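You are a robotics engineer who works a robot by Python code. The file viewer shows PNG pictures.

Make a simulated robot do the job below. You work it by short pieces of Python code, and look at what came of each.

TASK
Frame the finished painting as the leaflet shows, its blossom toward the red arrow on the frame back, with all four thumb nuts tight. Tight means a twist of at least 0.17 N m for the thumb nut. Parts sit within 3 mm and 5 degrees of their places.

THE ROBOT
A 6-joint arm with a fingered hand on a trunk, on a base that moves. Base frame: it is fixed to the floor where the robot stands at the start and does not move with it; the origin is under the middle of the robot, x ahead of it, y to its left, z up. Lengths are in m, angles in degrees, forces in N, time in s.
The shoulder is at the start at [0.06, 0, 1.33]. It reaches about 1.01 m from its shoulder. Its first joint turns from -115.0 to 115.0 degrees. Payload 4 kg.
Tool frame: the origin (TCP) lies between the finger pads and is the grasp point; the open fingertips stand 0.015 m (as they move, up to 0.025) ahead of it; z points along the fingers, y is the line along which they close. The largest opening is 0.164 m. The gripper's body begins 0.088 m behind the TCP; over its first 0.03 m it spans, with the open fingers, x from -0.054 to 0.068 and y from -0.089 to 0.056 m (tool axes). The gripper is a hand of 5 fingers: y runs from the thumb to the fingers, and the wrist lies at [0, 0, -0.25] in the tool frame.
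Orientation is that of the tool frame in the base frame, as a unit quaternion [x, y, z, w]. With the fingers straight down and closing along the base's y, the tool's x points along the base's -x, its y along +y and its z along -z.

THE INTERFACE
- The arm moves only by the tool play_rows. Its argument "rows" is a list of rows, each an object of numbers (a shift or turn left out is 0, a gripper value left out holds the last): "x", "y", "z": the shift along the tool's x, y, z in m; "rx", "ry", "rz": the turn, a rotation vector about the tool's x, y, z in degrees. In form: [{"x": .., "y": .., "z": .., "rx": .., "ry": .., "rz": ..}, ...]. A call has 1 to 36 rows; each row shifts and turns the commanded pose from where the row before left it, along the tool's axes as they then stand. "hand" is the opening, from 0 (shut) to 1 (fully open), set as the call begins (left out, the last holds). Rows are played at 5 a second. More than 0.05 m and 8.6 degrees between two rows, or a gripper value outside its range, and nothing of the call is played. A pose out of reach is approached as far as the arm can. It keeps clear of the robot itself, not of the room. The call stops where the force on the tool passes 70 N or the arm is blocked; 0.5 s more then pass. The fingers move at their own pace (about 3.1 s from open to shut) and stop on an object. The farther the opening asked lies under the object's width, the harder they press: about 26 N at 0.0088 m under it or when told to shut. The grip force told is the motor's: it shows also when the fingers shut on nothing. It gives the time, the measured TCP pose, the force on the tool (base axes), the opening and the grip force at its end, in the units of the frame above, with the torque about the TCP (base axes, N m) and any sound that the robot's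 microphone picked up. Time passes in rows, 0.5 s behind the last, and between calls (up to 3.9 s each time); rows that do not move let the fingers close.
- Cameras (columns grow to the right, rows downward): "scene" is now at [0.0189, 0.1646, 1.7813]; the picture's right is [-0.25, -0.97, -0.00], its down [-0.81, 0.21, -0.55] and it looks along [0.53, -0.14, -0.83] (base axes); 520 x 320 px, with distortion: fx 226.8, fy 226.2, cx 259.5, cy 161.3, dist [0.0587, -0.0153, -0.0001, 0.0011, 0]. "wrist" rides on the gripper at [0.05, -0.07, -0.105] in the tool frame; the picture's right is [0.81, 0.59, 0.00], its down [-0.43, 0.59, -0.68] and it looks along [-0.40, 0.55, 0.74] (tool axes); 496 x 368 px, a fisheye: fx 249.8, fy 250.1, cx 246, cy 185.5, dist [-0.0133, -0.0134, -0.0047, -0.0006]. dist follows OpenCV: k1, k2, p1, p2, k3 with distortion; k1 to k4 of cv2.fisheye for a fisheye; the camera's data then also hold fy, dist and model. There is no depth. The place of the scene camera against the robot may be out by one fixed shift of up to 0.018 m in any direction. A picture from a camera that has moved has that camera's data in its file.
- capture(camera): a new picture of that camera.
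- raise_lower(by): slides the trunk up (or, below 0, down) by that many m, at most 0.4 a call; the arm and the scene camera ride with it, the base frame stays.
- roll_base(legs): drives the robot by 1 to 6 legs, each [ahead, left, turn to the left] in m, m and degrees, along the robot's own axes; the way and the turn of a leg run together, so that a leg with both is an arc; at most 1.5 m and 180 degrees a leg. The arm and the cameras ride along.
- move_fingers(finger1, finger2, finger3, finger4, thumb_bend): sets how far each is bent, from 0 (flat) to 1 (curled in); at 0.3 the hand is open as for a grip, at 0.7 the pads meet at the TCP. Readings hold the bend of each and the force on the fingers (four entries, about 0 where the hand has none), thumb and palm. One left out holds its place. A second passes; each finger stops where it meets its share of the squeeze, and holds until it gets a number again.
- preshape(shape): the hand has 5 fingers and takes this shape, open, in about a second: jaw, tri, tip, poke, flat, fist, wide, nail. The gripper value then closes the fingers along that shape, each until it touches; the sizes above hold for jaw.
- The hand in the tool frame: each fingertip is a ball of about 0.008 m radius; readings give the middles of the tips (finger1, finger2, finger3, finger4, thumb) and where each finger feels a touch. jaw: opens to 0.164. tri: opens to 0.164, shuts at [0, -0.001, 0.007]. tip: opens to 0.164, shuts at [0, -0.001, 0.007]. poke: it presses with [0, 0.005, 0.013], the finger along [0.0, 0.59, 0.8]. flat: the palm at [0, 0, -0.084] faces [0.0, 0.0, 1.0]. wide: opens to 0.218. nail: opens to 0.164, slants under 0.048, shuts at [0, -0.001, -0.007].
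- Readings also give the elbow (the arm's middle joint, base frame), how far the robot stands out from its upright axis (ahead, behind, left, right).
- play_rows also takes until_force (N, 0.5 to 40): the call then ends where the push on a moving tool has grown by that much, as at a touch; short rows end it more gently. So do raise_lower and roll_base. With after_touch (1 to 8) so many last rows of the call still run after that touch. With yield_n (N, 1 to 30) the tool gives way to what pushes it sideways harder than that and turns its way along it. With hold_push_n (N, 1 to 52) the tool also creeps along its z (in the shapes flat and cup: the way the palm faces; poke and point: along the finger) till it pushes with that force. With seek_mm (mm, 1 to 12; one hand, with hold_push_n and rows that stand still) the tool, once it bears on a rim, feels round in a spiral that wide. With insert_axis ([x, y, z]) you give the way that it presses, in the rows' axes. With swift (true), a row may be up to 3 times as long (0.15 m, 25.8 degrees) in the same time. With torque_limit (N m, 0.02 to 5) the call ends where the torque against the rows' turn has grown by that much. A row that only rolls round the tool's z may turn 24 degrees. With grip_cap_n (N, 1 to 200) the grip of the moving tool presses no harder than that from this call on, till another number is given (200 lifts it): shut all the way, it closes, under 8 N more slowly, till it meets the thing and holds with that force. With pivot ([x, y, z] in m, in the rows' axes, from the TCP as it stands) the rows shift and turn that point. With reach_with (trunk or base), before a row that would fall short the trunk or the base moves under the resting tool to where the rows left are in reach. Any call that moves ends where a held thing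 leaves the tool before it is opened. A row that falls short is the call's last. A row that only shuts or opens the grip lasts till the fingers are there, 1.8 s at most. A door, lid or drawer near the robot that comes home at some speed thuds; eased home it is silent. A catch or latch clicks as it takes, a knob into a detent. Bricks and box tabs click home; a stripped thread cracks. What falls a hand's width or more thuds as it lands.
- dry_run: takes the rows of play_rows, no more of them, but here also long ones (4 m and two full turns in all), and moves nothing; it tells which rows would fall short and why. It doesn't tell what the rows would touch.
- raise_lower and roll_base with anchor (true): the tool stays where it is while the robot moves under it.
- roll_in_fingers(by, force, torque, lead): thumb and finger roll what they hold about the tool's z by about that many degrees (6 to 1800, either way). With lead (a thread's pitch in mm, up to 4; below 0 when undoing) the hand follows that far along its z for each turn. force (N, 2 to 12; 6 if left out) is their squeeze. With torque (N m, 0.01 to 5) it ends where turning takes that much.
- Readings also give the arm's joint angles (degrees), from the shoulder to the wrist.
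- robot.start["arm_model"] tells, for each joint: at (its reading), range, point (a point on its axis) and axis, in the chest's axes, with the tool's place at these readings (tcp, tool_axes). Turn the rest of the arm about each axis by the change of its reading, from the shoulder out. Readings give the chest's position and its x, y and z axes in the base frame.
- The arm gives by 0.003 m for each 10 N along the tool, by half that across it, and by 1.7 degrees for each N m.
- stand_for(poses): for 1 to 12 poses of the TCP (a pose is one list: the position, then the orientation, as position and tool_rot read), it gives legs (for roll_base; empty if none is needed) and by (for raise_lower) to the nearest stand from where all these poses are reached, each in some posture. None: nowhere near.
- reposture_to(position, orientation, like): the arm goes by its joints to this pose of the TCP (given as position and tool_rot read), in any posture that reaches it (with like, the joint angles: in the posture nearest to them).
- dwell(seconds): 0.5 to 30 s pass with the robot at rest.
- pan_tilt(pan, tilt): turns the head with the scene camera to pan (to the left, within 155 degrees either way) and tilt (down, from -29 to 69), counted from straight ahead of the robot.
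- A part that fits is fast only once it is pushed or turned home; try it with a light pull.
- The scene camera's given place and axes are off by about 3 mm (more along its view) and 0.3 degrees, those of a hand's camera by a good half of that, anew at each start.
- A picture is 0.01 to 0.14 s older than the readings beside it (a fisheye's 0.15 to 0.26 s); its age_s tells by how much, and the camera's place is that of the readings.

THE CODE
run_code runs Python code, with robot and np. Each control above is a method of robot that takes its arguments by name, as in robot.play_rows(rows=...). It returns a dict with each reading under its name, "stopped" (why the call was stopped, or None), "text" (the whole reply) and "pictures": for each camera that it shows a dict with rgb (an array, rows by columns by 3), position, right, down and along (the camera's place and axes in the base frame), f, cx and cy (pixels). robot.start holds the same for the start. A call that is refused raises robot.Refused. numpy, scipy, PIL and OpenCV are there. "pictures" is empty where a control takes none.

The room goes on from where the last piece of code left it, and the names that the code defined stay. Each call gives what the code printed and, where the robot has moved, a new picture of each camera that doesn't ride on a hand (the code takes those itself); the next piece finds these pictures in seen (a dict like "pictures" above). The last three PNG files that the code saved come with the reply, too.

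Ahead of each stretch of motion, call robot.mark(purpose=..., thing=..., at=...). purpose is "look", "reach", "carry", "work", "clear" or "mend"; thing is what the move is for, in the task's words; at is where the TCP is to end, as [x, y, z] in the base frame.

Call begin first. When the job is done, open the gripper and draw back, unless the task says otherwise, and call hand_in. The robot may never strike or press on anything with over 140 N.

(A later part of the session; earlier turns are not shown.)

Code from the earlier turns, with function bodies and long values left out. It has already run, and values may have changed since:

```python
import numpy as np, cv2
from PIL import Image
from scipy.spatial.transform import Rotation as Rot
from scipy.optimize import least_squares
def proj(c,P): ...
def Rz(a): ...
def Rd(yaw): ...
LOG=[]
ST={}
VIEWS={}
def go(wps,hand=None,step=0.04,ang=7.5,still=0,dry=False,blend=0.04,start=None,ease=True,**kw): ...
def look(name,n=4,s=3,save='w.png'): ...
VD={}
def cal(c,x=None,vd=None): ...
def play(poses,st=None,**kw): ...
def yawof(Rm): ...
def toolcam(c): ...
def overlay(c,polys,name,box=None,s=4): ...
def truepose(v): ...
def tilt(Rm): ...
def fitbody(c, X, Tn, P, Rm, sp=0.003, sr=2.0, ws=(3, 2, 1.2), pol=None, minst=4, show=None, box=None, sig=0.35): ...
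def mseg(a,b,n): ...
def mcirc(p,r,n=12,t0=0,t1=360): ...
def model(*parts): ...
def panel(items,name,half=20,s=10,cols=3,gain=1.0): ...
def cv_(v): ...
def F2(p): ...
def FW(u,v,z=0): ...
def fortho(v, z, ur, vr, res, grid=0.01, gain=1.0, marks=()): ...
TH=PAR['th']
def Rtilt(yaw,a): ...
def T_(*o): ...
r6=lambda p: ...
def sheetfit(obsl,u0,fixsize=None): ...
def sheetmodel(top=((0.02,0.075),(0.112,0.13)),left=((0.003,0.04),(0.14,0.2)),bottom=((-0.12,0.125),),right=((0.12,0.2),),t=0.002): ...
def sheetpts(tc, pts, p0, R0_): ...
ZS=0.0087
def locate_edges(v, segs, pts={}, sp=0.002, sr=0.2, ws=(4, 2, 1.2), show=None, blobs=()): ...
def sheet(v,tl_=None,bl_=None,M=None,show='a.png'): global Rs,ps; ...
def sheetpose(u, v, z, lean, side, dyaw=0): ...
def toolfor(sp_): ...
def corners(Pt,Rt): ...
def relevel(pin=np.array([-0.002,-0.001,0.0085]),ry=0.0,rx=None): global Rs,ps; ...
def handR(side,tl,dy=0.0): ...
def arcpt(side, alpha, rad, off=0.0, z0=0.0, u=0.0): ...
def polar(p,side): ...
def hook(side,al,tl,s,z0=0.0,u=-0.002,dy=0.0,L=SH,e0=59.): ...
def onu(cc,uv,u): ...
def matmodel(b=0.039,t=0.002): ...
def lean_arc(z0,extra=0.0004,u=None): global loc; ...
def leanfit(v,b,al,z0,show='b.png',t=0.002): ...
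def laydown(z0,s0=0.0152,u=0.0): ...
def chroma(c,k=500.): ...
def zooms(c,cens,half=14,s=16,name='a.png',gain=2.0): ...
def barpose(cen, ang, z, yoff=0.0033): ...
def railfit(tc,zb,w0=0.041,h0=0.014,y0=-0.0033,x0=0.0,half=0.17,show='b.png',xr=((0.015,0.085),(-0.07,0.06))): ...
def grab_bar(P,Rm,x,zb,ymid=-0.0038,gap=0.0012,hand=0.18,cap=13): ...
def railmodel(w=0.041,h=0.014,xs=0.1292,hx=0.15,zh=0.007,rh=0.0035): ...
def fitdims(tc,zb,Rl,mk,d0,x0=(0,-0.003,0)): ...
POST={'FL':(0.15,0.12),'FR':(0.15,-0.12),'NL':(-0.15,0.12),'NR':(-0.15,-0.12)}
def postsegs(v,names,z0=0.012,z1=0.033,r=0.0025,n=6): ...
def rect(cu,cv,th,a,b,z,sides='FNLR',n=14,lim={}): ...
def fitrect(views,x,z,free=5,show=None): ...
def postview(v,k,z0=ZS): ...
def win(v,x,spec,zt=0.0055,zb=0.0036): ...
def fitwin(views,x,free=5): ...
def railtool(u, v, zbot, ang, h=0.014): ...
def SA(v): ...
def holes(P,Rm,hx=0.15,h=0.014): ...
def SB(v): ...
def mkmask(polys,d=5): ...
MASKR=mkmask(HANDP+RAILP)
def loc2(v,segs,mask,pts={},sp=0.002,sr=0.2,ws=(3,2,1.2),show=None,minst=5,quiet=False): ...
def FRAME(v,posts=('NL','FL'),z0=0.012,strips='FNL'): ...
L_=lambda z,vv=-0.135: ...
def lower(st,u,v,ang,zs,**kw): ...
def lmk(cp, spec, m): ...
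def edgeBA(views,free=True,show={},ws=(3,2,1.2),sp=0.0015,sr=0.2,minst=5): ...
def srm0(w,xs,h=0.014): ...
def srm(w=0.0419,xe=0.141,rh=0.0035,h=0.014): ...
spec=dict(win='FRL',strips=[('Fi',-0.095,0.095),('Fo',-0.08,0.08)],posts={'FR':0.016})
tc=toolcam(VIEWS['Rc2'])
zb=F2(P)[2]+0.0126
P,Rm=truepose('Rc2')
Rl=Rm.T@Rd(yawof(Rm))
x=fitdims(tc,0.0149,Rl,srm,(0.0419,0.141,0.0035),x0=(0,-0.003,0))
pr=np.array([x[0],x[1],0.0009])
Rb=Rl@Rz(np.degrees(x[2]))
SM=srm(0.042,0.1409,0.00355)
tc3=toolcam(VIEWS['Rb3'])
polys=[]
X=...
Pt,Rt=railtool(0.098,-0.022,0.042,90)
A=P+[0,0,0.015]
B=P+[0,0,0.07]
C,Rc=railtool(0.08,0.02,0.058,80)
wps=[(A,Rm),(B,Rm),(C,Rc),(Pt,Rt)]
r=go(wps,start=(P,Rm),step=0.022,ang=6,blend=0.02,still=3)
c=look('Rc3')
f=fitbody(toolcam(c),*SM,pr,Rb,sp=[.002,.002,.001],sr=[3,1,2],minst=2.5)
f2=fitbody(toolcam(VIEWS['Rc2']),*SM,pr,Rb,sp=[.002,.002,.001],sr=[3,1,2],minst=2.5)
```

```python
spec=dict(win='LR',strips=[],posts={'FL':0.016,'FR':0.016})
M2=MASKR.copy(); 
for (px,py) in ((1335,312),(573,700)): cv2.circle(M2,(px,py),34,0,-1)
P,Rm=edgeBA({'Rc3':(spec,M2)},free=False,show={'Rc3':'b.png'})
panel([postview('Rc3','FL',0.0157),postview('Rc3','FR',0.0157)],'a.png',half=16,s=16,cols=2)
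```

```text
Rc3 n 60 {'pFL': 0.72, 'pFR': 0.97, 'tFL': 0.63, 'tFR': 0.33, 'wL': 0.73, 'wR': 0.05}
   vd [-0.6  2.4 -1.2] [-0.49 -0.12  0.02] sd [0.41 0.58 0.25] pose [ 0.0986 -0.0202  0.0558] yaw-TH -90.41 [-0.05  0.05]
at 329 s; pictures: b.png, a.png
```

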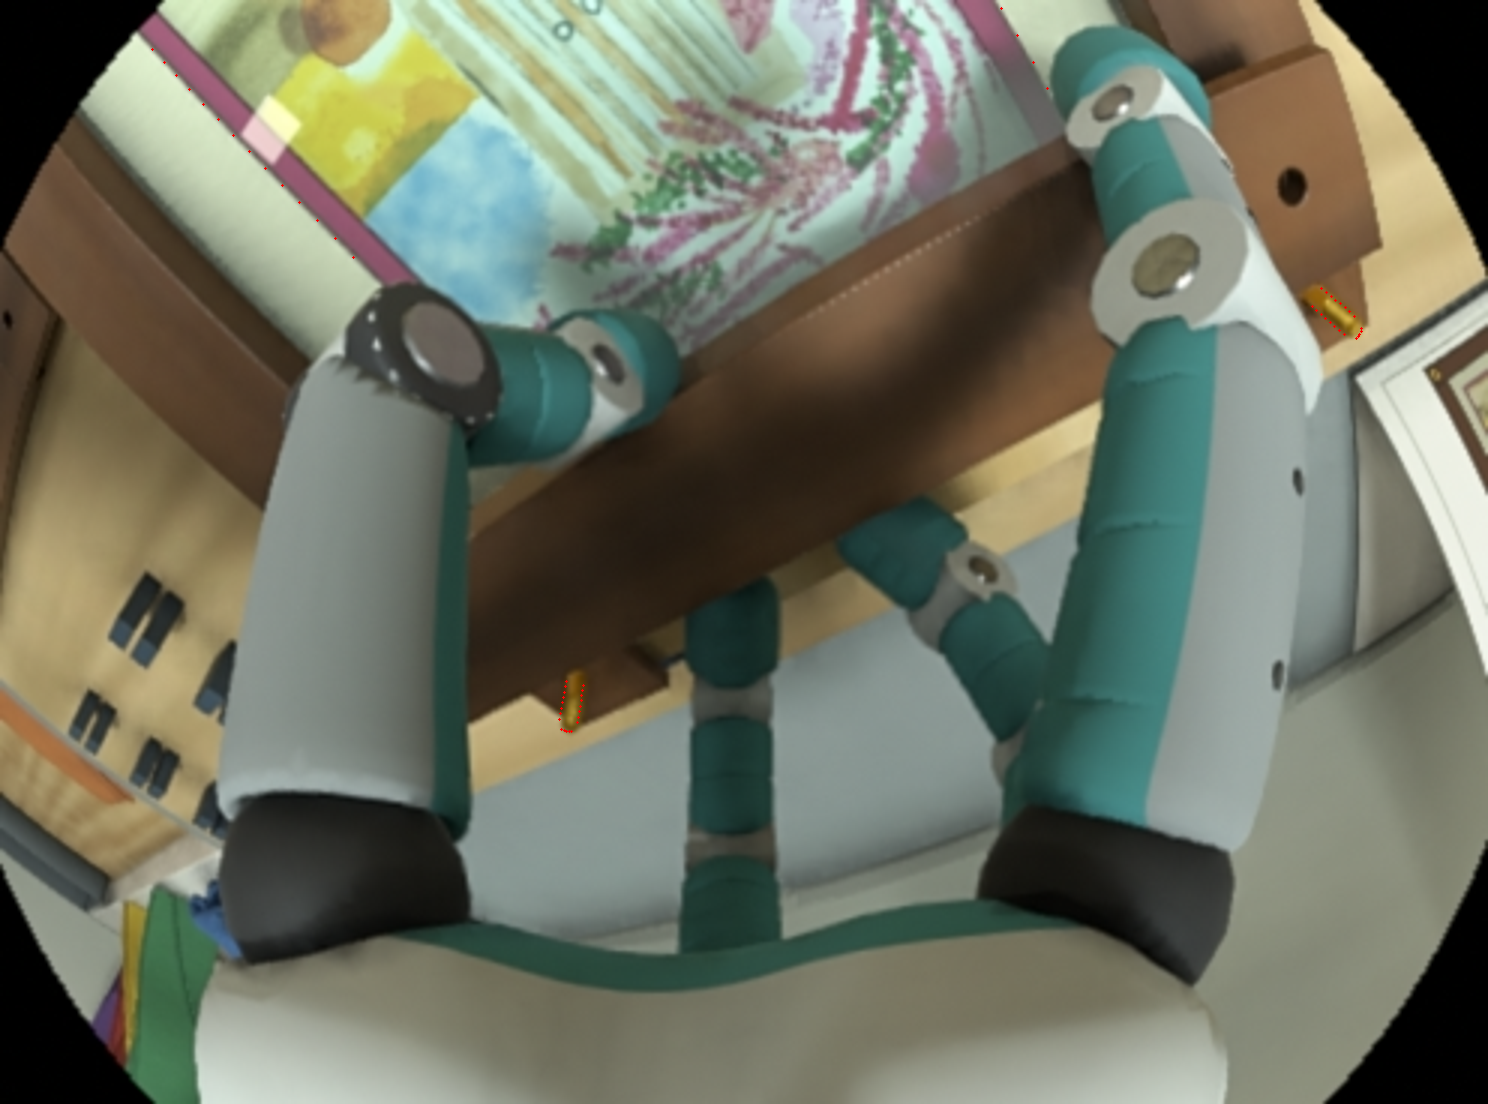

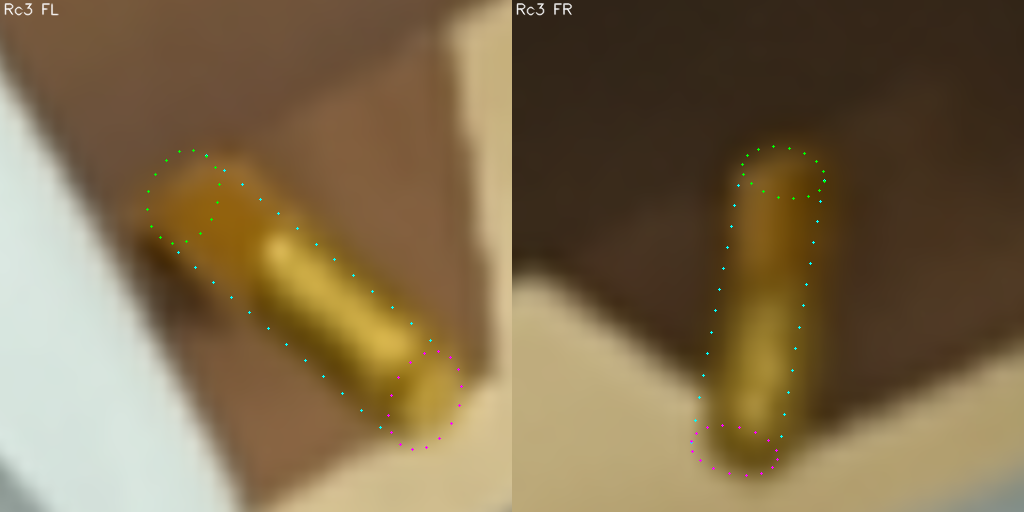

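```python
def postfit(v,keys,z0=0.0157,sr=0.1,sp=0.002,extra=None,show='a.png',feat=None,zt=0.0361,rp=0.003):
    # centre lines of the posts from their colour, plus the tops
    c=VIEWS[v]; rgb=c['rgb'].astype(np.float32); obs=[]
    sat=(rgb[...,:2].mean(2)-rgb[...,2])/(rgb[...,:2].mean(2)+15)
    x=VD.get(v,np.zeros(6)).copy()
    for it in range(3):
        cc=cal(c,None,x); obs=[]
        for k in keys:
            p=np.array(POST[k])
            for z in np.linspace(z0+0.005,0.031,6):
                X=FW(*p,z); uv=proj(cc,X)[0]; t=proj(cc,X+[0,0,1e-3])[0]-uv; t/=np.linalg.norm(t); n=np.array([-t[1],t[0]])
                a=np.arange(-7,7.01,0.125); q=uv+a[:,None]*n; s_=cv2.remap(sat,q[None,:,0].astype(np.float32),q[None,:,1].astype(np.float32),cv2.INTER_CUBIC)[0]
                mid=np.median(s_[np.abs(a)<1.5]); e=[]
                for sg in (-1,1):
                    bg=np.median(s_[a*sg>5.5]); th=(mid+bg)/2; aa=a[a*sg>=0][::sg]; ss=s_[a*sg>=0][::sg]; i=np.where(ss>th)[0]
                    e.append(aa[i[-1]] if len(i) and mid-bg>0.08 else np.nan)
                if np.isfinite(e).all(): obs.append((X,uv+np.mean(e)*n,n,k,e[1]-e[0]))
        def f(x):
            cc=cal(c,None,x); out=[(proj(cc,X)[0]-q)@n/0.4 for X,q,n,k,w in obs]
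            ex=extra(cc) if extra else []
            return np.r_[out,ex,x[:3]/sp,x[3:]/np.radians(sr)]
        s=least_squares(f,x,loss='soft_l1',x_scale=[1e-3]*3+[3e-3]*3); x=s.x
    VD[v]=x; P,Rm=truepose(v); sd=np.sqrt(np.diag(np.linalg.inv(s.jac.T@s.jac)))
    print([(k,round(float(r_*0.4),2),round(float(w),1)) for (X,q,n,k,w),r_ in zip(obs,s.fun)],(s.fun[len(obs):-6]).round(1))
    print('vd',(x[:3]*1e3).round(1),np.degrees(x[3:]).round(2),'sd',(sd[:3]*1e3).round(2),'pose',F2(P).round(4),'yaw-TH %.2f'%(yawof(Rm)-TH),tilt(Rm))
    if show: panel([postview(v,k,z0) for k in keys],show,half=16,s=16,cols=len(keys))
    return P,Rm
cc=cv_('Rc3')
tops={'FL':proj(cc,FW(*POST['FL'],0.022))[0]+(np.array([424,393])-256)/16,'FR':proj(cc,FW(*POST['FR'],0.022))[0]+(np.array([744-512,452])-256)/16}
ex=lambda cc:np.concatenate([(proj(cc,FW(*POST[k],0.0360))[0]-q)/0.3 for k,q in tops.items()])
hl=lambda P,Rm:holes(P,Rm,0.12,0.007)
pr=np.array([-0.0014,-0.0024,0.0009])+(f[0]-f2[0]); Rb=f[1]@f2[1].T@Rb; print(pr,np.degrees(Rot.from_matrix(Rb).as_rotvec()))
print('edge fit',hl(P,Rm))
for sr in (0.3,0.1):
    P,Rm=postfit('Rc3',['FL','FR'],sr=sr,extra=ex); print(hl(P,Rm))
```

```text
[-0.0014 -0.0022  0.0017] [ 0.0236 -0.1445 -0.1651]
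edge fit [[  96.9   98.3   46.8]
 [  95.9 -141.7   47.5]]
[('FL', -0.24, 6.2), ('FL', 0.01, 7.5), ('FL', 0.07, 7.9), ('FL', 0.07, 7.9), ('FL', 0.19, 7.6), ('FL', 0.19, 7.9), ('FR', -0.24, 6.8), ('FR', -0.12, 6.8), ('FR', 0.07, 7.4), ('FR', 0.13, 7.8), ('FR', 0.07, 8.1), ('FR', 0.07, 8.1)] [ 0.3 -0.6  0.1  0.1]
vd [-0.5  0.2 -0.4] [-0.1   0.01  0.16] sd [0.64 1.22 0.62] pose [ 0.0984 -0.0215  0.0562] yaw-TH -90.27 [0.34 0.18]
[[  96.4   97.1   48. ]
 [  95.9 -142.9   47.1]]
[('FL', -0.3, 6.4), ('FL', -0.05, 6.9), ('FL', 0.13, 7.8), ('FL', 0.07, 7.9), ('FL', 0.07, 7.6), ('FL', 0.2, 7.9), ('FR', -0.26, 6.8), ('FR', -0.07, 6.9), ('FR', -0.01, 7.5), ('FR', 0.11, 7.8), ('FR', -0.01, 8.2), ('FR', 0.18, 7.9)] [-0.1 -0.9  0.2  0.6]
vd [-0.6  0.3 -0.5] [-0.08 -0.01  0.11] sd [0.27 0.68 0.35] pose [ 0.0983 -0.0213  0.0562] yaw-TH -90.32 [0.37 0.17]
[[  96.4   97.3   48. ]
 [  95.8 -142.7   47. ]]
at 329 s; pictures: a.png
```

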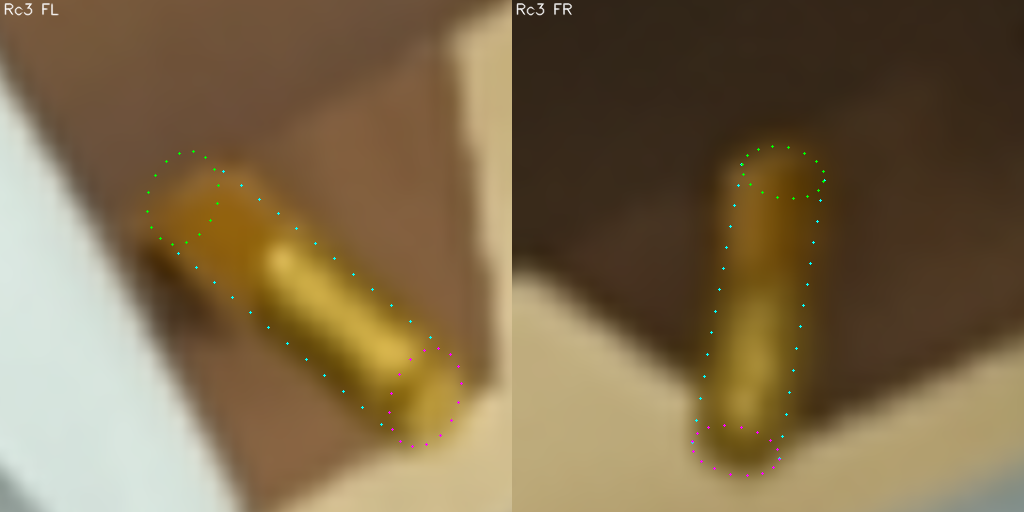

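```python
Pt,Rt=railtool(0.15,0,0.0335,90)
A=railtool(0.142,-0.002,0.037,90)[0]
r=go([(A,Rt),(Pt,Rt)],start=(P,Rm),step=0.012,ang=1,blend=0.004,still=3)
c=look('Rc4')
f4=fitbody(toolcam(c),*SM,pr,Rb,sp=[.002,.002,.001],sr=[3,1,2],minst=2.5)
VD['Rc4']=np.zeros(6)
A=fortho('Rc3',0.002,(-0.02,0.22),(-0.16,0.16),0.0005,grid=0.02); B=fortho('Rc4',0.002,(-0.02,0.22),(-0.16,0.16),0.0005,grid=0.02)
Image.fromarray(np.hstack([np.array(A),np.array(B)])).save('a.png')
```

```text
t=330.7 P [0.7661, -0.0382, 0.9304] z [-0.005  0.007 -1.   ] y [ 0.99   0.14  -0.004] F [-0.4, 0.3, -1.1] T [0.01, 0.0, 0.05] w 0.045 g 13.2 stop None
   > mean force: [0.46, -0.27, -1.29]
   > touch: [[0.089, -0.0237, 0.0018], [0.0173, 0.0185, 0.0065], [-0.0171, 0.018, 0.0067], [-0.0894, -0.0244, 0.0004], [-0.0002, -0.023, 0.0061]]
   > joints allow a turn about the tool's z of: [150.0, -190.0]
   cam-TCP [ 0.7664 -0.0382  0.9318] err mm [0.1 0.1 0.1] deg [ 0.13  0.21 -0.25]
fit n=79/79 med|e| 0.10 px; P [-0.0007 -0.0022  0.002 ] rot [-0.44 -0.14  0.14] sd mm [0.25 0.15 0.26] deg [0.27 0.15 0.11]
at 331 s; pictures: scene, w.png, a.png
```

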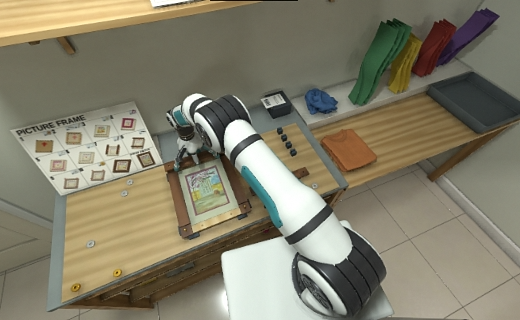

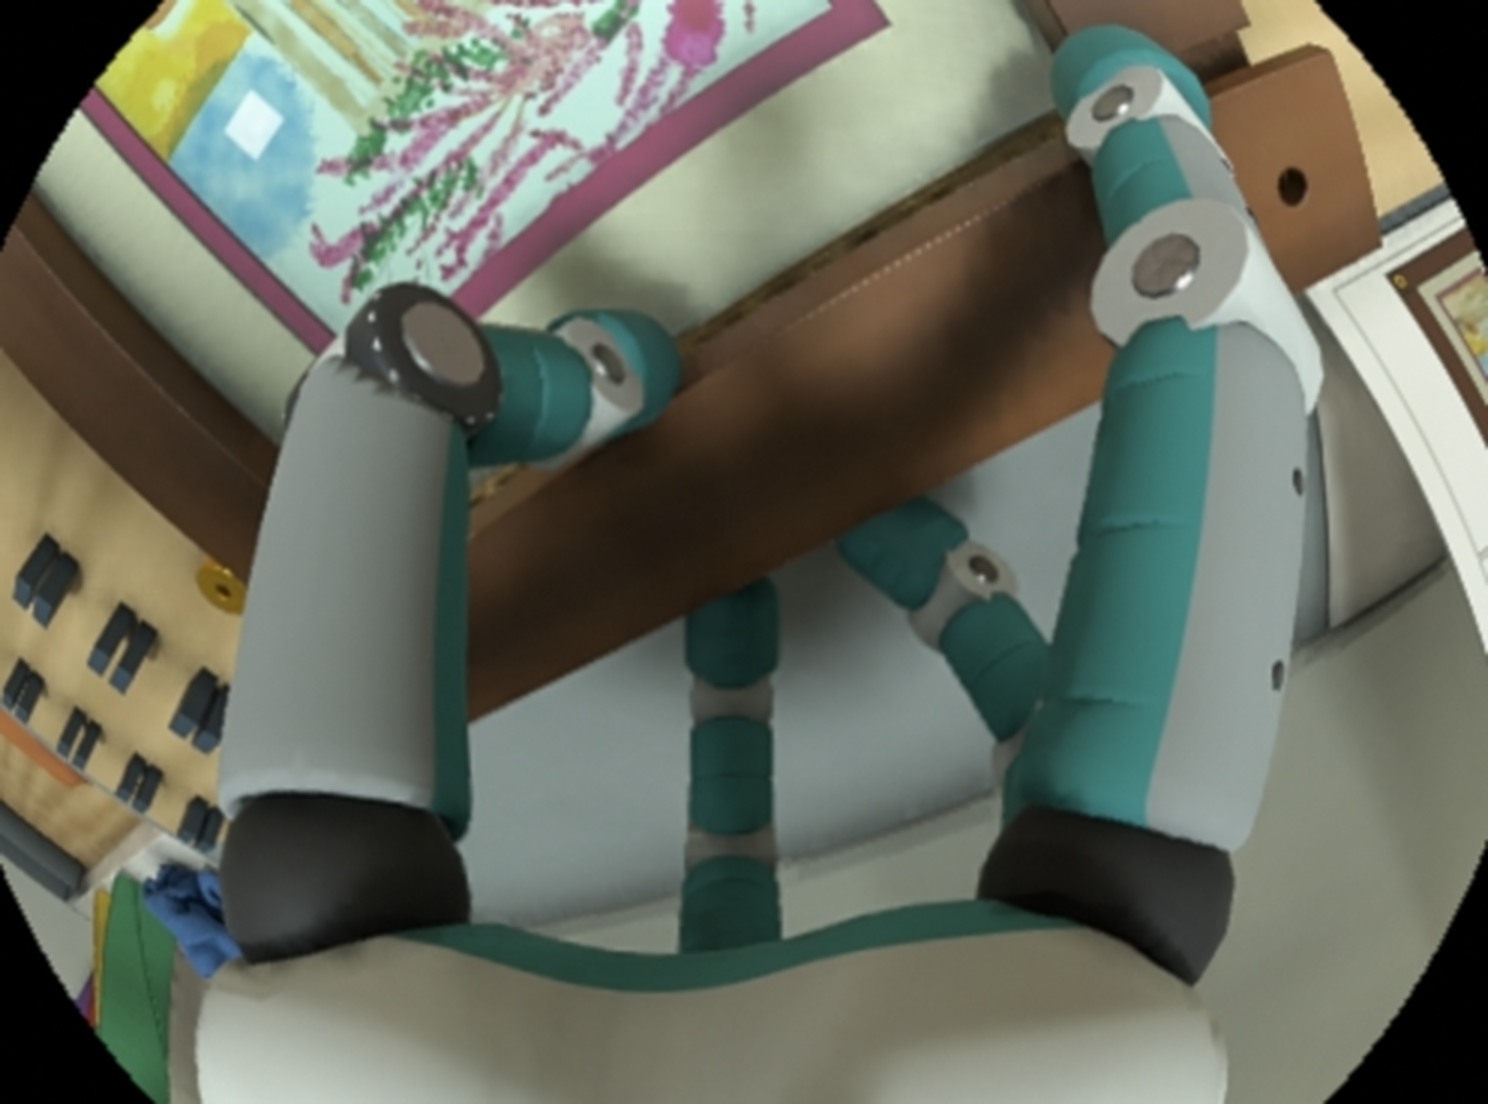

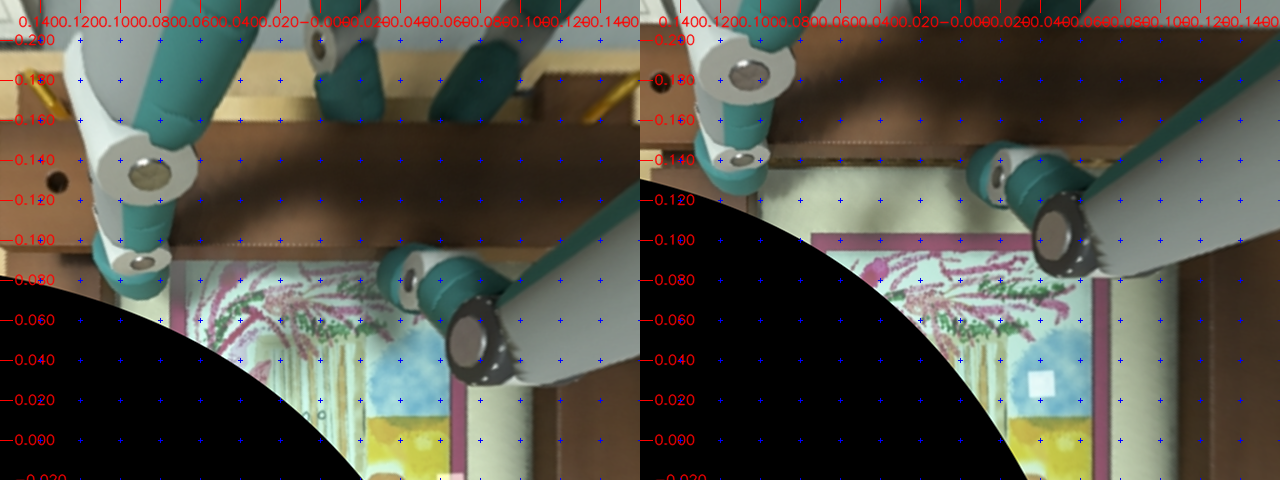

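```python
def track(v0,v1,centres,z=0.001,half=0.007,res=0.00025,sp=0.0015,sr=0.12,show=True,minc=0.75):
    # patches on planes (u,v[,z]) matched from a localised view v0 to v1; fits v1's pose
    def patch(cc,cen,hf):
        a=np.arange(-hf,hf+1e-9,res); A,B=np.meshgrid(a,a,indexing='ij'); X=FW(0,0,0)+np.stack([cen[0]+A.ravel(),cen[1]+B.ravel(),np.full(A.size,cen[2])],1)@Rz(TH).T
        uv=proj(cc,X).reshape(len(a),len(a),2).astype(np.float32); p=cv2.remap(cc['rgb'].astype(np.float32),uv[...,0],uv[...,1],cv2.INTER_CUBIC,borderValue=np.nan)
        return p
    x=VD.get(v1,np.zeros(6)).copy(); c0=cv_(v0)
    for it in range(2):
        c1=cal(VIEWS[v1],None,x); obs=[]
        for cen in centres:
            cen=np.r_[cen,z][:3]; a=patch(c0,cen,half); b=patch(c1,cen,half+0.003)
            if not(np.isfinite(a).all() and np.isfinite(b).all()) or a.min()<3 or b.min()<3: continue
            m=cv2.matchTemplate(b,a,cv2.TM_CCOEFF_NORMED); i,j=np.unravel_index(m.argmax(),m.shape)
            if m.max()<minc or i in(0,m.shape[0]-1) or j in(0,m.shape[1]-1): continue
            di=0.5*(m[i-1,j]-m[i+1,j])/(m[i-1,j]-2*m[i,j]+m[i+1,j]); dj=0.5*(m[i,j-1]-m[i,j+1])/(m[i,j-1]-2*m[i,j]+m[i,j+1])
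            d=(np.array([i+di,j+dj])-(m.shape[0]-1)/2)*res; obs.append((FW(*cen),proj(c1,FW(cen[0]+d[0],cen[1]+d[1],cen[2]))[0],cen,d))
        f=lambda x:np.r_[np.concatenate([(proj(cal(VIEWS[v1],None,x),X)[0]-q)/0.4 for X,q,_,_ in obs]),x[:3]/sp,x[3:]/np.radians(sr)]
        s=least_squares(f,x,loss='soft_l1',x_scale=[1e-3]*3+[3e-3]*3); x=s.x
    VD[v1]=x; P,Rm=truepose(v1); sd=np.sqrt(np.diag(np.linalg.inv(s.jac.T@s.jac)))
    print('n',len(obs),'med %.2f px'%(np.median(np.abs(s.fun[:-6]))*0.4),'vd',(x[:3]*1e3).round(1),np.degrees(x[3:]).round(2),'sd',(sd[:3]*1e3).round(2),'pose',F2(P).round(4),'yaw-TH %.2f'%(yawof(Rm)-TH),tilt(Rm))
    return P,Rm
cens=[(u,v) for u in (0.058,0.068,0.078) for v in (-0.02,-0.01,0,0.01,0.02)]+[(0.08,0.03),(0.058,-0.03),(0.05,-0.015),(0.04,-0.02),(0.012,-0.026),(0.012,-0.062),(0.012,-0.045),(-0.005,-0.03),(0.03,-0.025),(0.052,-0.04),(0.052,-0.05)]
P,Rm=track('Rc3','Rc4',cens)
pr=np.array([-0.0014,-0.0024,0.0009])+(f4[0]-f2[0]); Rb=f4[1]@f2[1].T@Rl@Rz(0.065); print(pr,np.degrees(Rot.from_matrix(Rb).as_rotvec()))
print(hl(P,Rm))
sv=VD['Rc4'].copy()
VD['Rc4']=np.zeros(6); print('reported',hl(*truepose('Rc4')))
print('edges',hl(*edgeBA({'Rc4':(dict(win='FLR',strips=[('Fi',-0.02,0.07)]),MASKR)},free=False,sr=0.1))); VD['Rc4']=sv
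```

```text
n 17 med 0.06 px vd [-0.   0.3 -1.1] [ 0.02 -0.01  0.01] sd [0.34 0.34 0.54] pose [0.1524 0.0019 0.0481] yaw-TH -90.40 [0.3 0.2]
[-0.0014 -0.0026  0.0011] [ 0.3513 -0.3746  0.0201]
[[ 150.6  120.5   39.9]
 [ 148.8 -119.5   40.1]]
reported [[ 150.5  120.1   41. ]
 [ 148.7 -119.8   41.3]]
Rc4 n 37 {'Fi': 0.32, 'wF': 0.12, 'wR': 0.05}
   vd [-1.6  5.4  4.2] [ 0.03 -0.01 -0.03] sd [0.38 0.91 0.91] pose [0.1515 0.0071 0.0534] yaw-TH -90.44 [0.31 0.2 ]
edges [[ 149.8  125.8   45.2]
 [ 147.9 -114.2   45.4]]
at 331 s; pictures: none, as the robot has not moved
```

```python
Rb=Rot.from_rotvec(np.radians([0.1,-0.3,0.0])).as_matrix(); pr=np.array([-0.0013,-0.0025,0.0012]); print(hl(P,Rm))
r=lower((P,Rm),0.15,0,90,[0.0322,0.0315,0.0308,0.0302],until_force=3,still=2)
c=look('Rc5',save=None); VD['Rc5']=np.zeros(6)
f5=fitbody(toolcam(c),*SM,pr,Rb,sp=[.002,.002,.001],sr=[3,1,2],minst=2.5); print(f5[0]-f4[0],np.degrees(Rot.from_matrix(f5[1]@f4[1].T).as_rotvec()))
P,Rm=track('Rc3','Rc5',cens); print(hl(P,Rm))
```

```text
[[ 150.7  120.6   40. ]
 [ 149.  -119.4   39.8]]
t=332.1 P [0.7661, -0.0402, 0.928] z [-0.003  0.003 -1.   ] y [ 0.989  0.145 -0.003] F [0.8, -0.1, -1.2] T [0.03, -0.02, 0.06] w 0.0444 g 12.6 stop None
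   > mean force: [0.37, -0.06, -0.76]
   > touch: [[0.0887, -0.0234, 0.0033], [0.0175, 0.017, 0.0062], [-0.0164, 0.0179, 0.0062], [-0.089, -0.0234, 0.0016], [-0.0005, -0.0242, 0.006]]
   > joints allow a turn about the tool's z of: [150.0, -180.0]
   cam-TCP [ 0.7668 -0.0381  0.9288] yaw -81.74
fit n=78/79 med|e| 0.08 px; P [-0.0007 -0.002   0.0025] rot [-0.41  0.2  -0.18] sd mm [0.24 0.17 0.29] deg [0.27 0.15 0.11]
[0.     0.0001 0.0005] [ 0.1051  0.1858 -0.1635]
n 16 med 0.06 px vd [0.  0.3 0. ] [ 0.   -0.    0.05] sd [0.34 0.33 0.52] pose [0.1529 0.0019 0.0462] yaw-TH -89.95 [0.33 0.24]
[[ 150.3  120.6   38.1]
 [ 150.5 -119.4   37.9]]
at 332 s; pictures: scene
```

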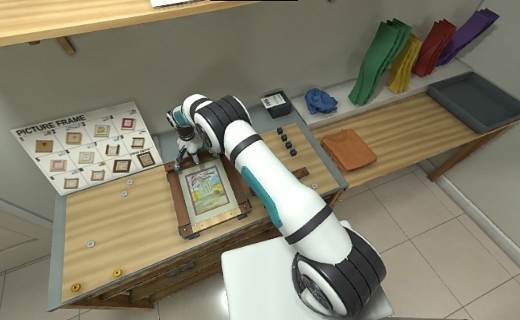

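```python
r=lower((P,Rm),0.15,0,90,[0.0302,0.0295,0.0287,0.028,0.027,0.026,0.025,0.024],until_force=3,still=2)
print(r['bend'],r['finger forces'])
c=look('Rc6'); VD['Rc6']=np.zeros(6)
f6=fitbody(toolcam(c),*SM,pr,Rb,sp=[.002,.002,.001],sr=[3,1,2],minst=2.5); print(f6[0]-f4[0],np.degrees(Rot.from_matrix(f6[1]@f4[1].T).as_rotvec()))
P,Rm=track('Rc3','Rc6',cens); print(hl(P,Rm))
```

```text
t=334.3 P [0.7667, -0.0401, 0.9221] z [ 0.002  0.006 -1.   ] y [0.989 0.147 0.003] F [-0.6, -0.1, 0.5] T [0.14, 0.02, 0.02] w 0.0446 g 13.3 stop None
   > mean force: [-0.2, -0.1, 0.55]
   > touch: [[0.089, -0.0237, 0.0003], [0.0181, 0.0179, 0.0062], [-0.0176, 0.0174, 0.0055], [-0.0894, -0.0245, 0.0037], [0.0008, -0.024, 0.006]]
   > joints allow a turn about the tool's z of: [150.0, -190.0]
   cam-TCP [ 0.7666 -0.0391  0.9223] yaw -81.60
[0.26, 0.6, 0.6, 0.27, 0.59] [1.7, 8.8, 7.0, 1.1, 13.2, 0.0]
fit n=79/79 med|e| 0.16 px; P [-0.0025 -0.004  -0.0005] rot [1.8  1.9  0.04] sd mm [0.32 0.22 0.39] deg [0.39 0.15 0.12]
[-0.0017 -0.0019 -0.0025] [2.3163 1.8832 0.0507]
n 15 med 0.08 px vd [-0.1  0.7 -0.6] [ 0.02 -0.01 -0.01] sd [0.32 0.32 0.53] pose [0.1524 0.0013 0.0391] yaw-TH -89.86 [ 0.28 -0.08]
[[ 149.7  120.    30.8]
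 [ 150.2 -120.    31. ]]
at 334 s; pictures: scene, w.png
```

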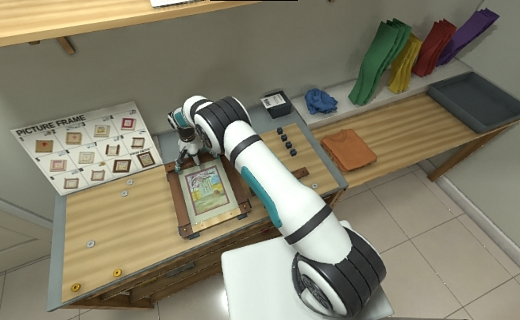

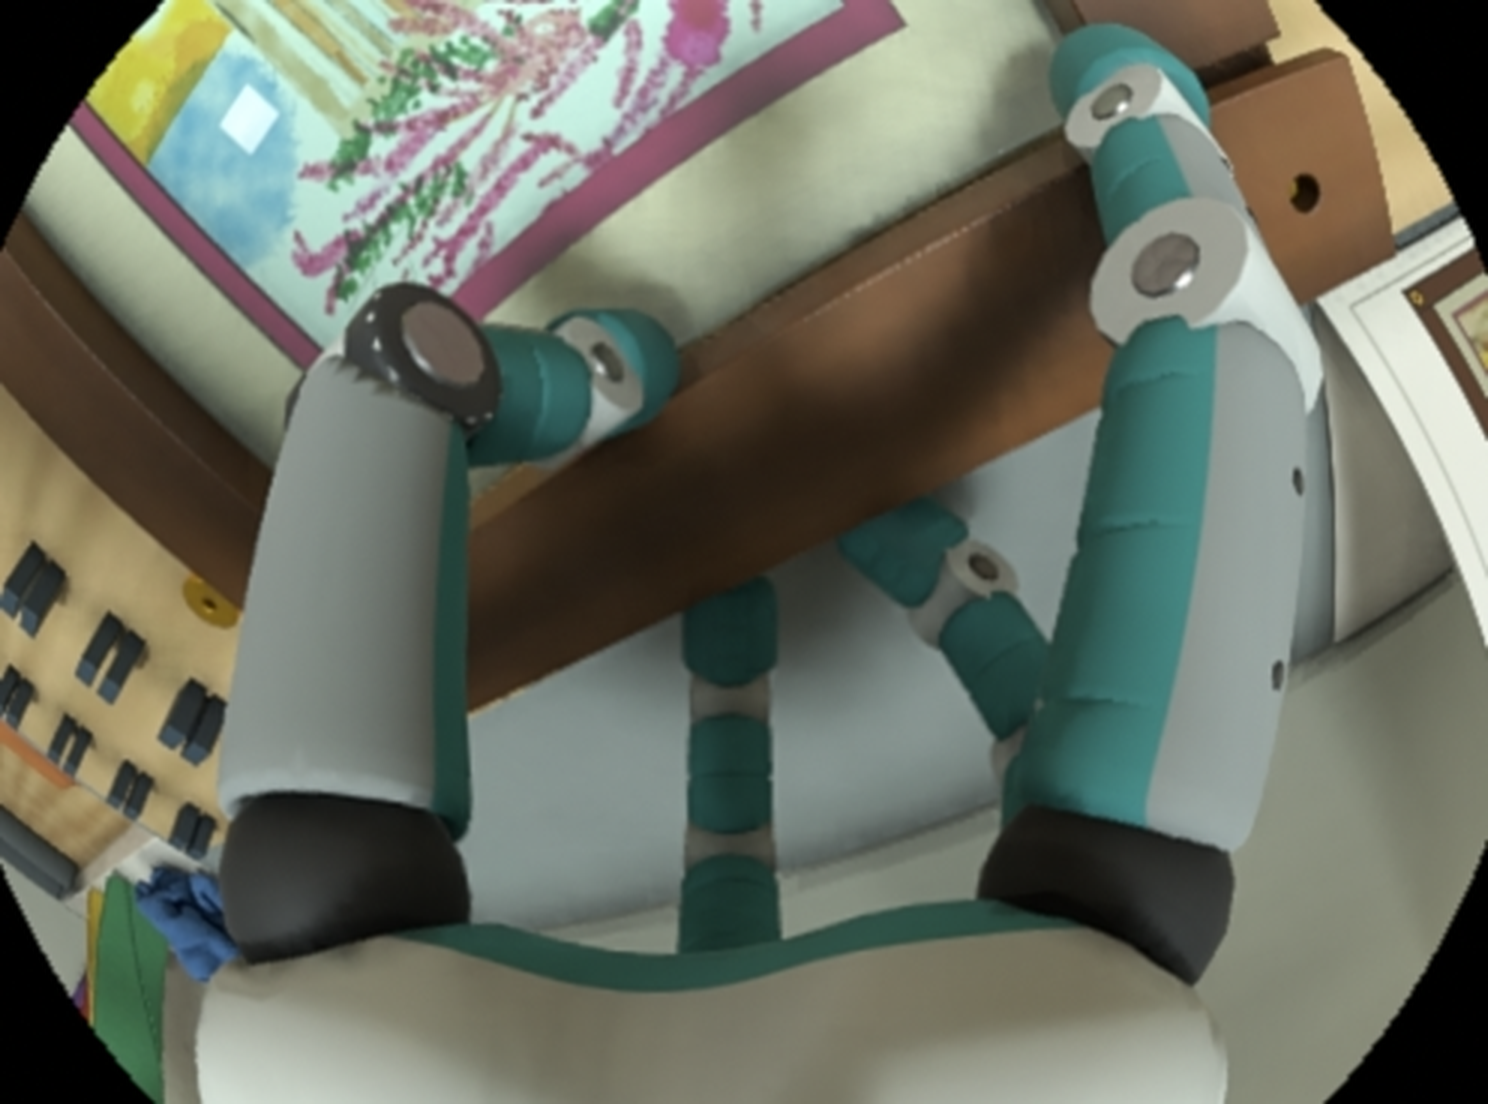

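```python
c=look('Rc6',n=10,save=None); P,Rm=truepose('Rc6')
def holeview(v,f,k,hx=0.12,zs=(0,0.007)):
    cc=cv_(v); P,Rm=truepose(v); p=np.array(POST[k])
    pl=[((mcirc((hx,0,z),0.0035,24)[0]@f[1].T+f[0])@Rm.T+P,col) for z,col in zip(zs,((255,0,0),(0,255,0)))]
    pl.append((mcirc(FW(*p,0.0361),0.0028,24)[0],(255,0,255)))
    return (v,cc,P+Rm@(f[0]+f[1]@[hx,0,0.002]),pl)
it=holeview('Rc6',f6,'FL')
panel([it,(it[0],it[1],it[2],[])],'a.png',half=12,s=24,cols=2,gain=1.8)
for s_ in (1,-1): print((F2(P+Rm@(f6[0]+f6[1]@[s_*0.12,0,0.007]))*1e3).round(1))
```

```text
[148.  119.   36.5]
[ 148.4 -120.9   28.7]
at 334 s; pictures: a.png
```

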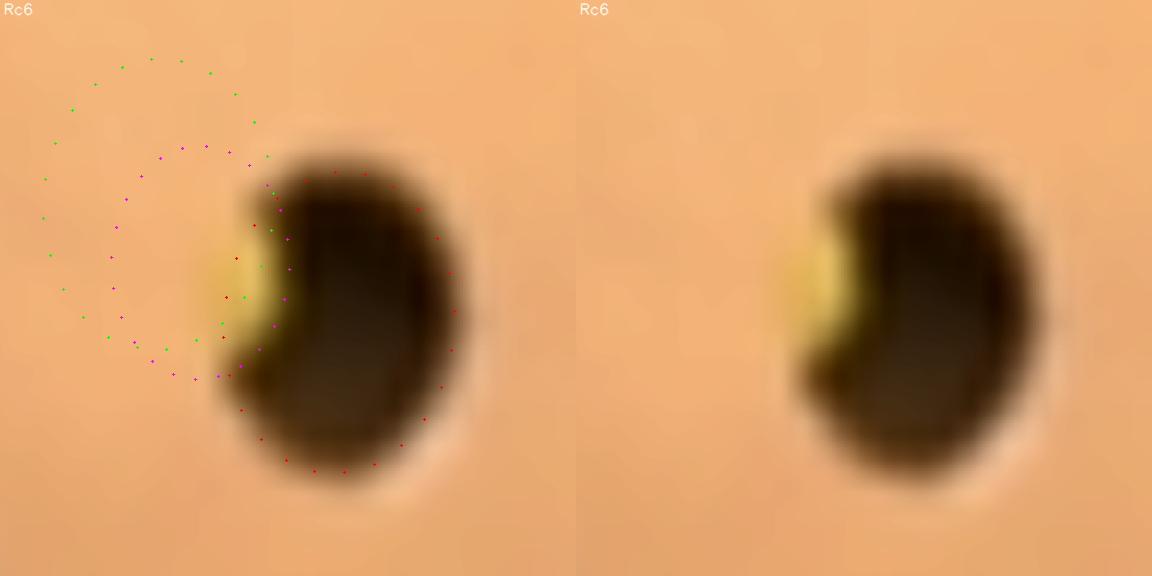

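```python
tc=toolcam(VIEWS['Rc6']); its=[]
Rg=Rot.from_rotvec(np.radians([0,1.7,0])).as_matrix()
for sp_,sr_,ws in (([.0003,.0002,.002],[1,2,1],(2,1.2,1.0)),([.001,.001,.002],[0.2,2,1],(2,1.2,1.0)),([.002,.002,.002],[3,2,1],(1.5,1.2,1.0))):
    g=fitbody(tc,*SM,np.array([-0.0008,-0.0021,0.0018]),Rg@f4[1],sp=sp_,sr=sr_,ws=ws,minst=2.5,show='b.png')
    print([(F2(P+Rm@(g[0]+g[1]@[s_*0.12,0,0.007]))*1e3).round(1) for s_ in (1,-1)]); its.append(holeview('Rc6',g,'FL'))
panel(its,'a.png',half=12,s=20,cols=3,gain=1.8)
print('before',[(F2(P+Rm@(f5[0]+f5[1]@[s_*0.12,0,0.007]))*1e3).round(1) for s_ in (1,-1)])
print(ST['fingertips'],LOG[-2]['fingertips'])
```

```text
fit n=78/79 med|e| 0.11 px; P [-0.0008 -0.0021  0.0025] rot [ 0.22  0.56 -0.19] sd mm [0.19 0.13 0.23] deg [0.24 0.13 0.09]
[array([149.6, 120.7,  34.3]), array([ 151.1, -119.1,   24.9])]
fit n=78/79 med|e| 0.11 px; P [-0.0008 -0.0021  0.0026] rot [ 0.1   0.55 -0.17] sd mm [0.22 0.16 0.25] deg [0.18 0.15 0.11]
[array([149.7, 120.7,  34.2]), array([ 151.1, -119.1,   24.8])]
fit n=78/79 med|e| 0.10 px; P [-0.0009 -0.0022  0.0025] rot [ 0.28  0.56 -0.19] sd mm [0.25 0.18 0.29] deg [0.27 0.15 0.11]
[array([149.6, 120.6,  34.3]), array([ 151. , -119.2,   24.9])]
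before [array([149.8, 120.7,  30. ]), array([ 151.1, -119.3,   29.3])]
[[0.0906, -0.0309, 0.0039], [0.0182, 0.023, 0.006], [-0.0169, 0.0237, 0.0061], [-0.0888, -0.0313, 0.0054], [-0.0005, -0.0287, 0.0053]] [[0.0906, -0.0309, 0.0039], [0.0185, 0.0242, 0.0062], [-0.0169, 0.0237, 0.0061], [-0.09, -0.0308, 0.0051], [-0.0005, -0.0287, 0.0053]]
at 334 s; pictures: b.png, a.png
```

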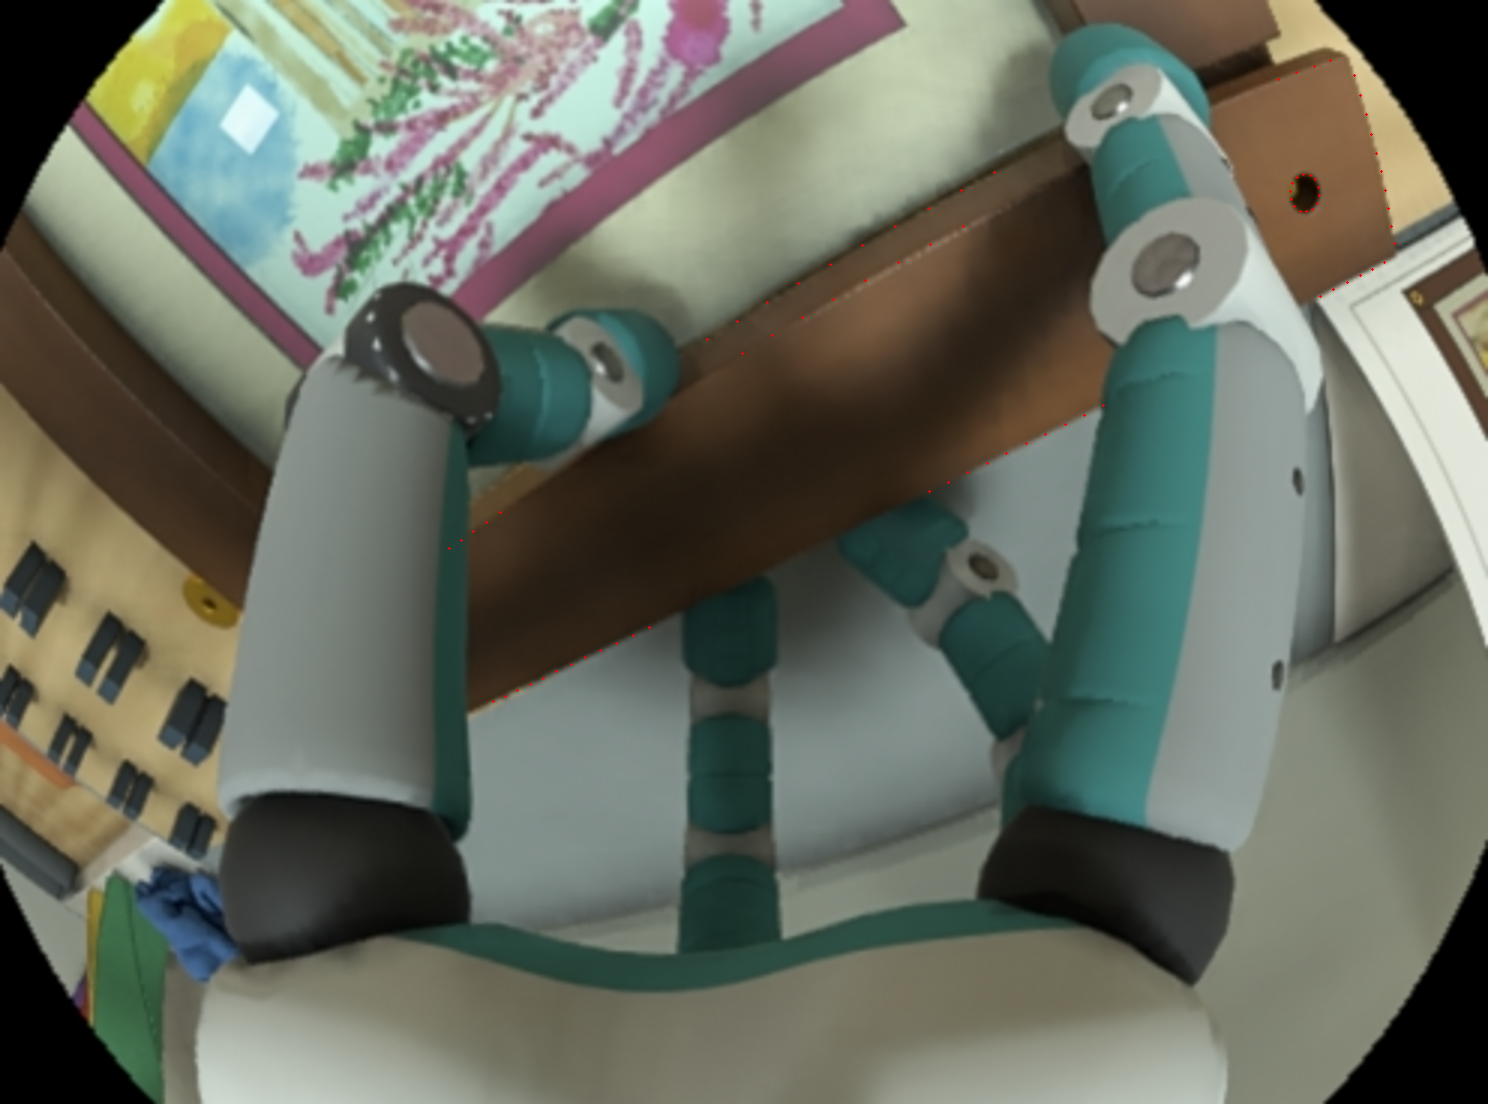

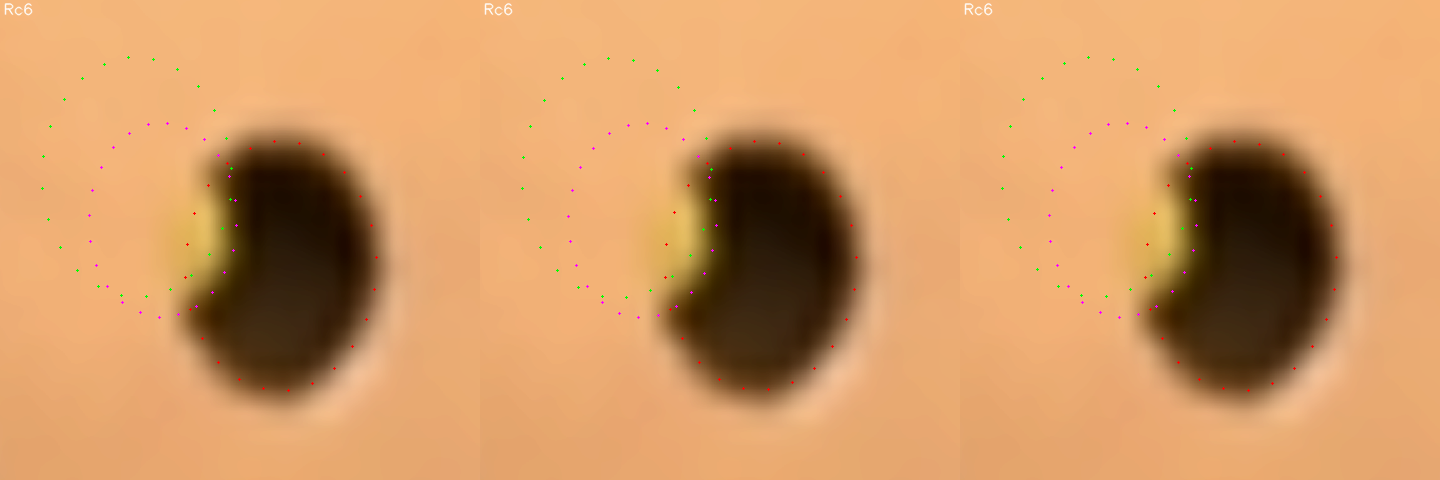

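```python
def railpose(P,Rm,g): return P+Rm@g[0],Rm@g[1]
def toolfor(pw,Rw,g): Rt=Rw@g[1].T; return pw-Rt@g[0],Rt
pw,Rw=railpose(P,Rm,g); eu=FW(1,0,0)-FW(0,0,0); evv=FW(0,1,0)-FW(0,0,0)
print(F2(pw),yawof(Rw)-TH,Rw[:,0])
poses=[]
sh=-0.0007*evv-0.0002*eu; Ry=Rz(-0.35)
for s_ in (0.5,1.0,1.0): poses.append(toolfor(pw+s_*sh,Rz(-0.35*s_)@Rw,g))
piv=pw+sh+Ry@Rw@[-0.12,0,0.004]
for a in (0.4,0.8,1.2,1.6,2.0,2.25):
    Q=Rot.from_rotvec(-np.radians(a)*eu).as_matrix(); poses.append(toolfor(piv+Q@(pw+sh-piv),Q@Ry@Rw,g))
print([(F2(p_+R_@(g[0]+g[1]@[s_*0.12,0,0.007]))*1e3).round(1) for p_,R_ in poses[-1:] for s_ in (1,-1)])
r=play(poses,(P,Rm),until_force=2,still=2); print(r['bend'],r['finger forces'])
c=look('Rc7'); VD['Rc7']=np.zeros(6)
g7=fitbody(toolcam(c),*SM,g[0],g[1],sp=[.001,.001,.002],sr=[1,2,1],ws=(3,1.5,1.0),minst=2.5)
P,Rm=track('Rc3','Rc7',cens); print([(F2(P+Rm@(g7[0]+g7[1]@[s_*0.12,0,0.007]))*1e3).round(1) for s_ in (1,-1)])
```

```text
[0.1503 0.0005 0.0366] -89.65352540495945 [-0.1494  0.988   0.0391]
[array([150.1, 120. ,  24.9]), array([ 150.1, -120. ,   24.9])]
t=335.5 P [0.7666, -0.0401, 0.921] z [ 0.002  0.006 -1.   ] y [0.989 0.147 0.003] F [-0.8, 1.7, -0.2] T [0.13, 0.02, -0.03] w 0.045 g 12.8 stop stopped in row 4: the force on the tool changed by as much as was asked; the commanded pose now lies on the row's line, as far along as the tool got
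   > touch: [[0.0892, -0.0244, -0.0019], [0.0183, 0.0177, 0.0061], [-0.017, 0.0185, 0.0067], [-0.0883, -0.0243, 0.0035], [-0.0001, -0.0241, 0.006]]
   > joints allow a turn about the tool's z of: [150.0, -190.0]
   > stopped in row 4: the force on the tool changed by as much as was asked; the commanded pose now lies on the row's line, as far along as the tool got
   cam-TCP [ 0.7666 -0.0401  0.9229] yaw -81.73
[0.26, 0.6, 0.6, 0.27, 0.59] [2.0, 9.1, 7.2, 1.2, 13.6, 0.0]
fit n=78/79 med|e| 0.17 px; P [-0.0017 -0.0037  0.0001] rot [ 1.14 -0.28  0.18] sd mm [0.35 0.27 0.46] deg [0.42 0.16 0.12]
n 15 med 0.06 px vd [-0.   1.1 -1.2] [ 0.02 -0.01  0.03] sd [0.32 0.32 0.53] pose [0.1525 0.0007 0.0391] yaw-TH -89.95 [ 0.36 -0.16]
[array([148.6, 119.2,  36.2]), array([ 148.8, -120.6,   27.7])]
at 336 s; pictures: scene, w.png
```

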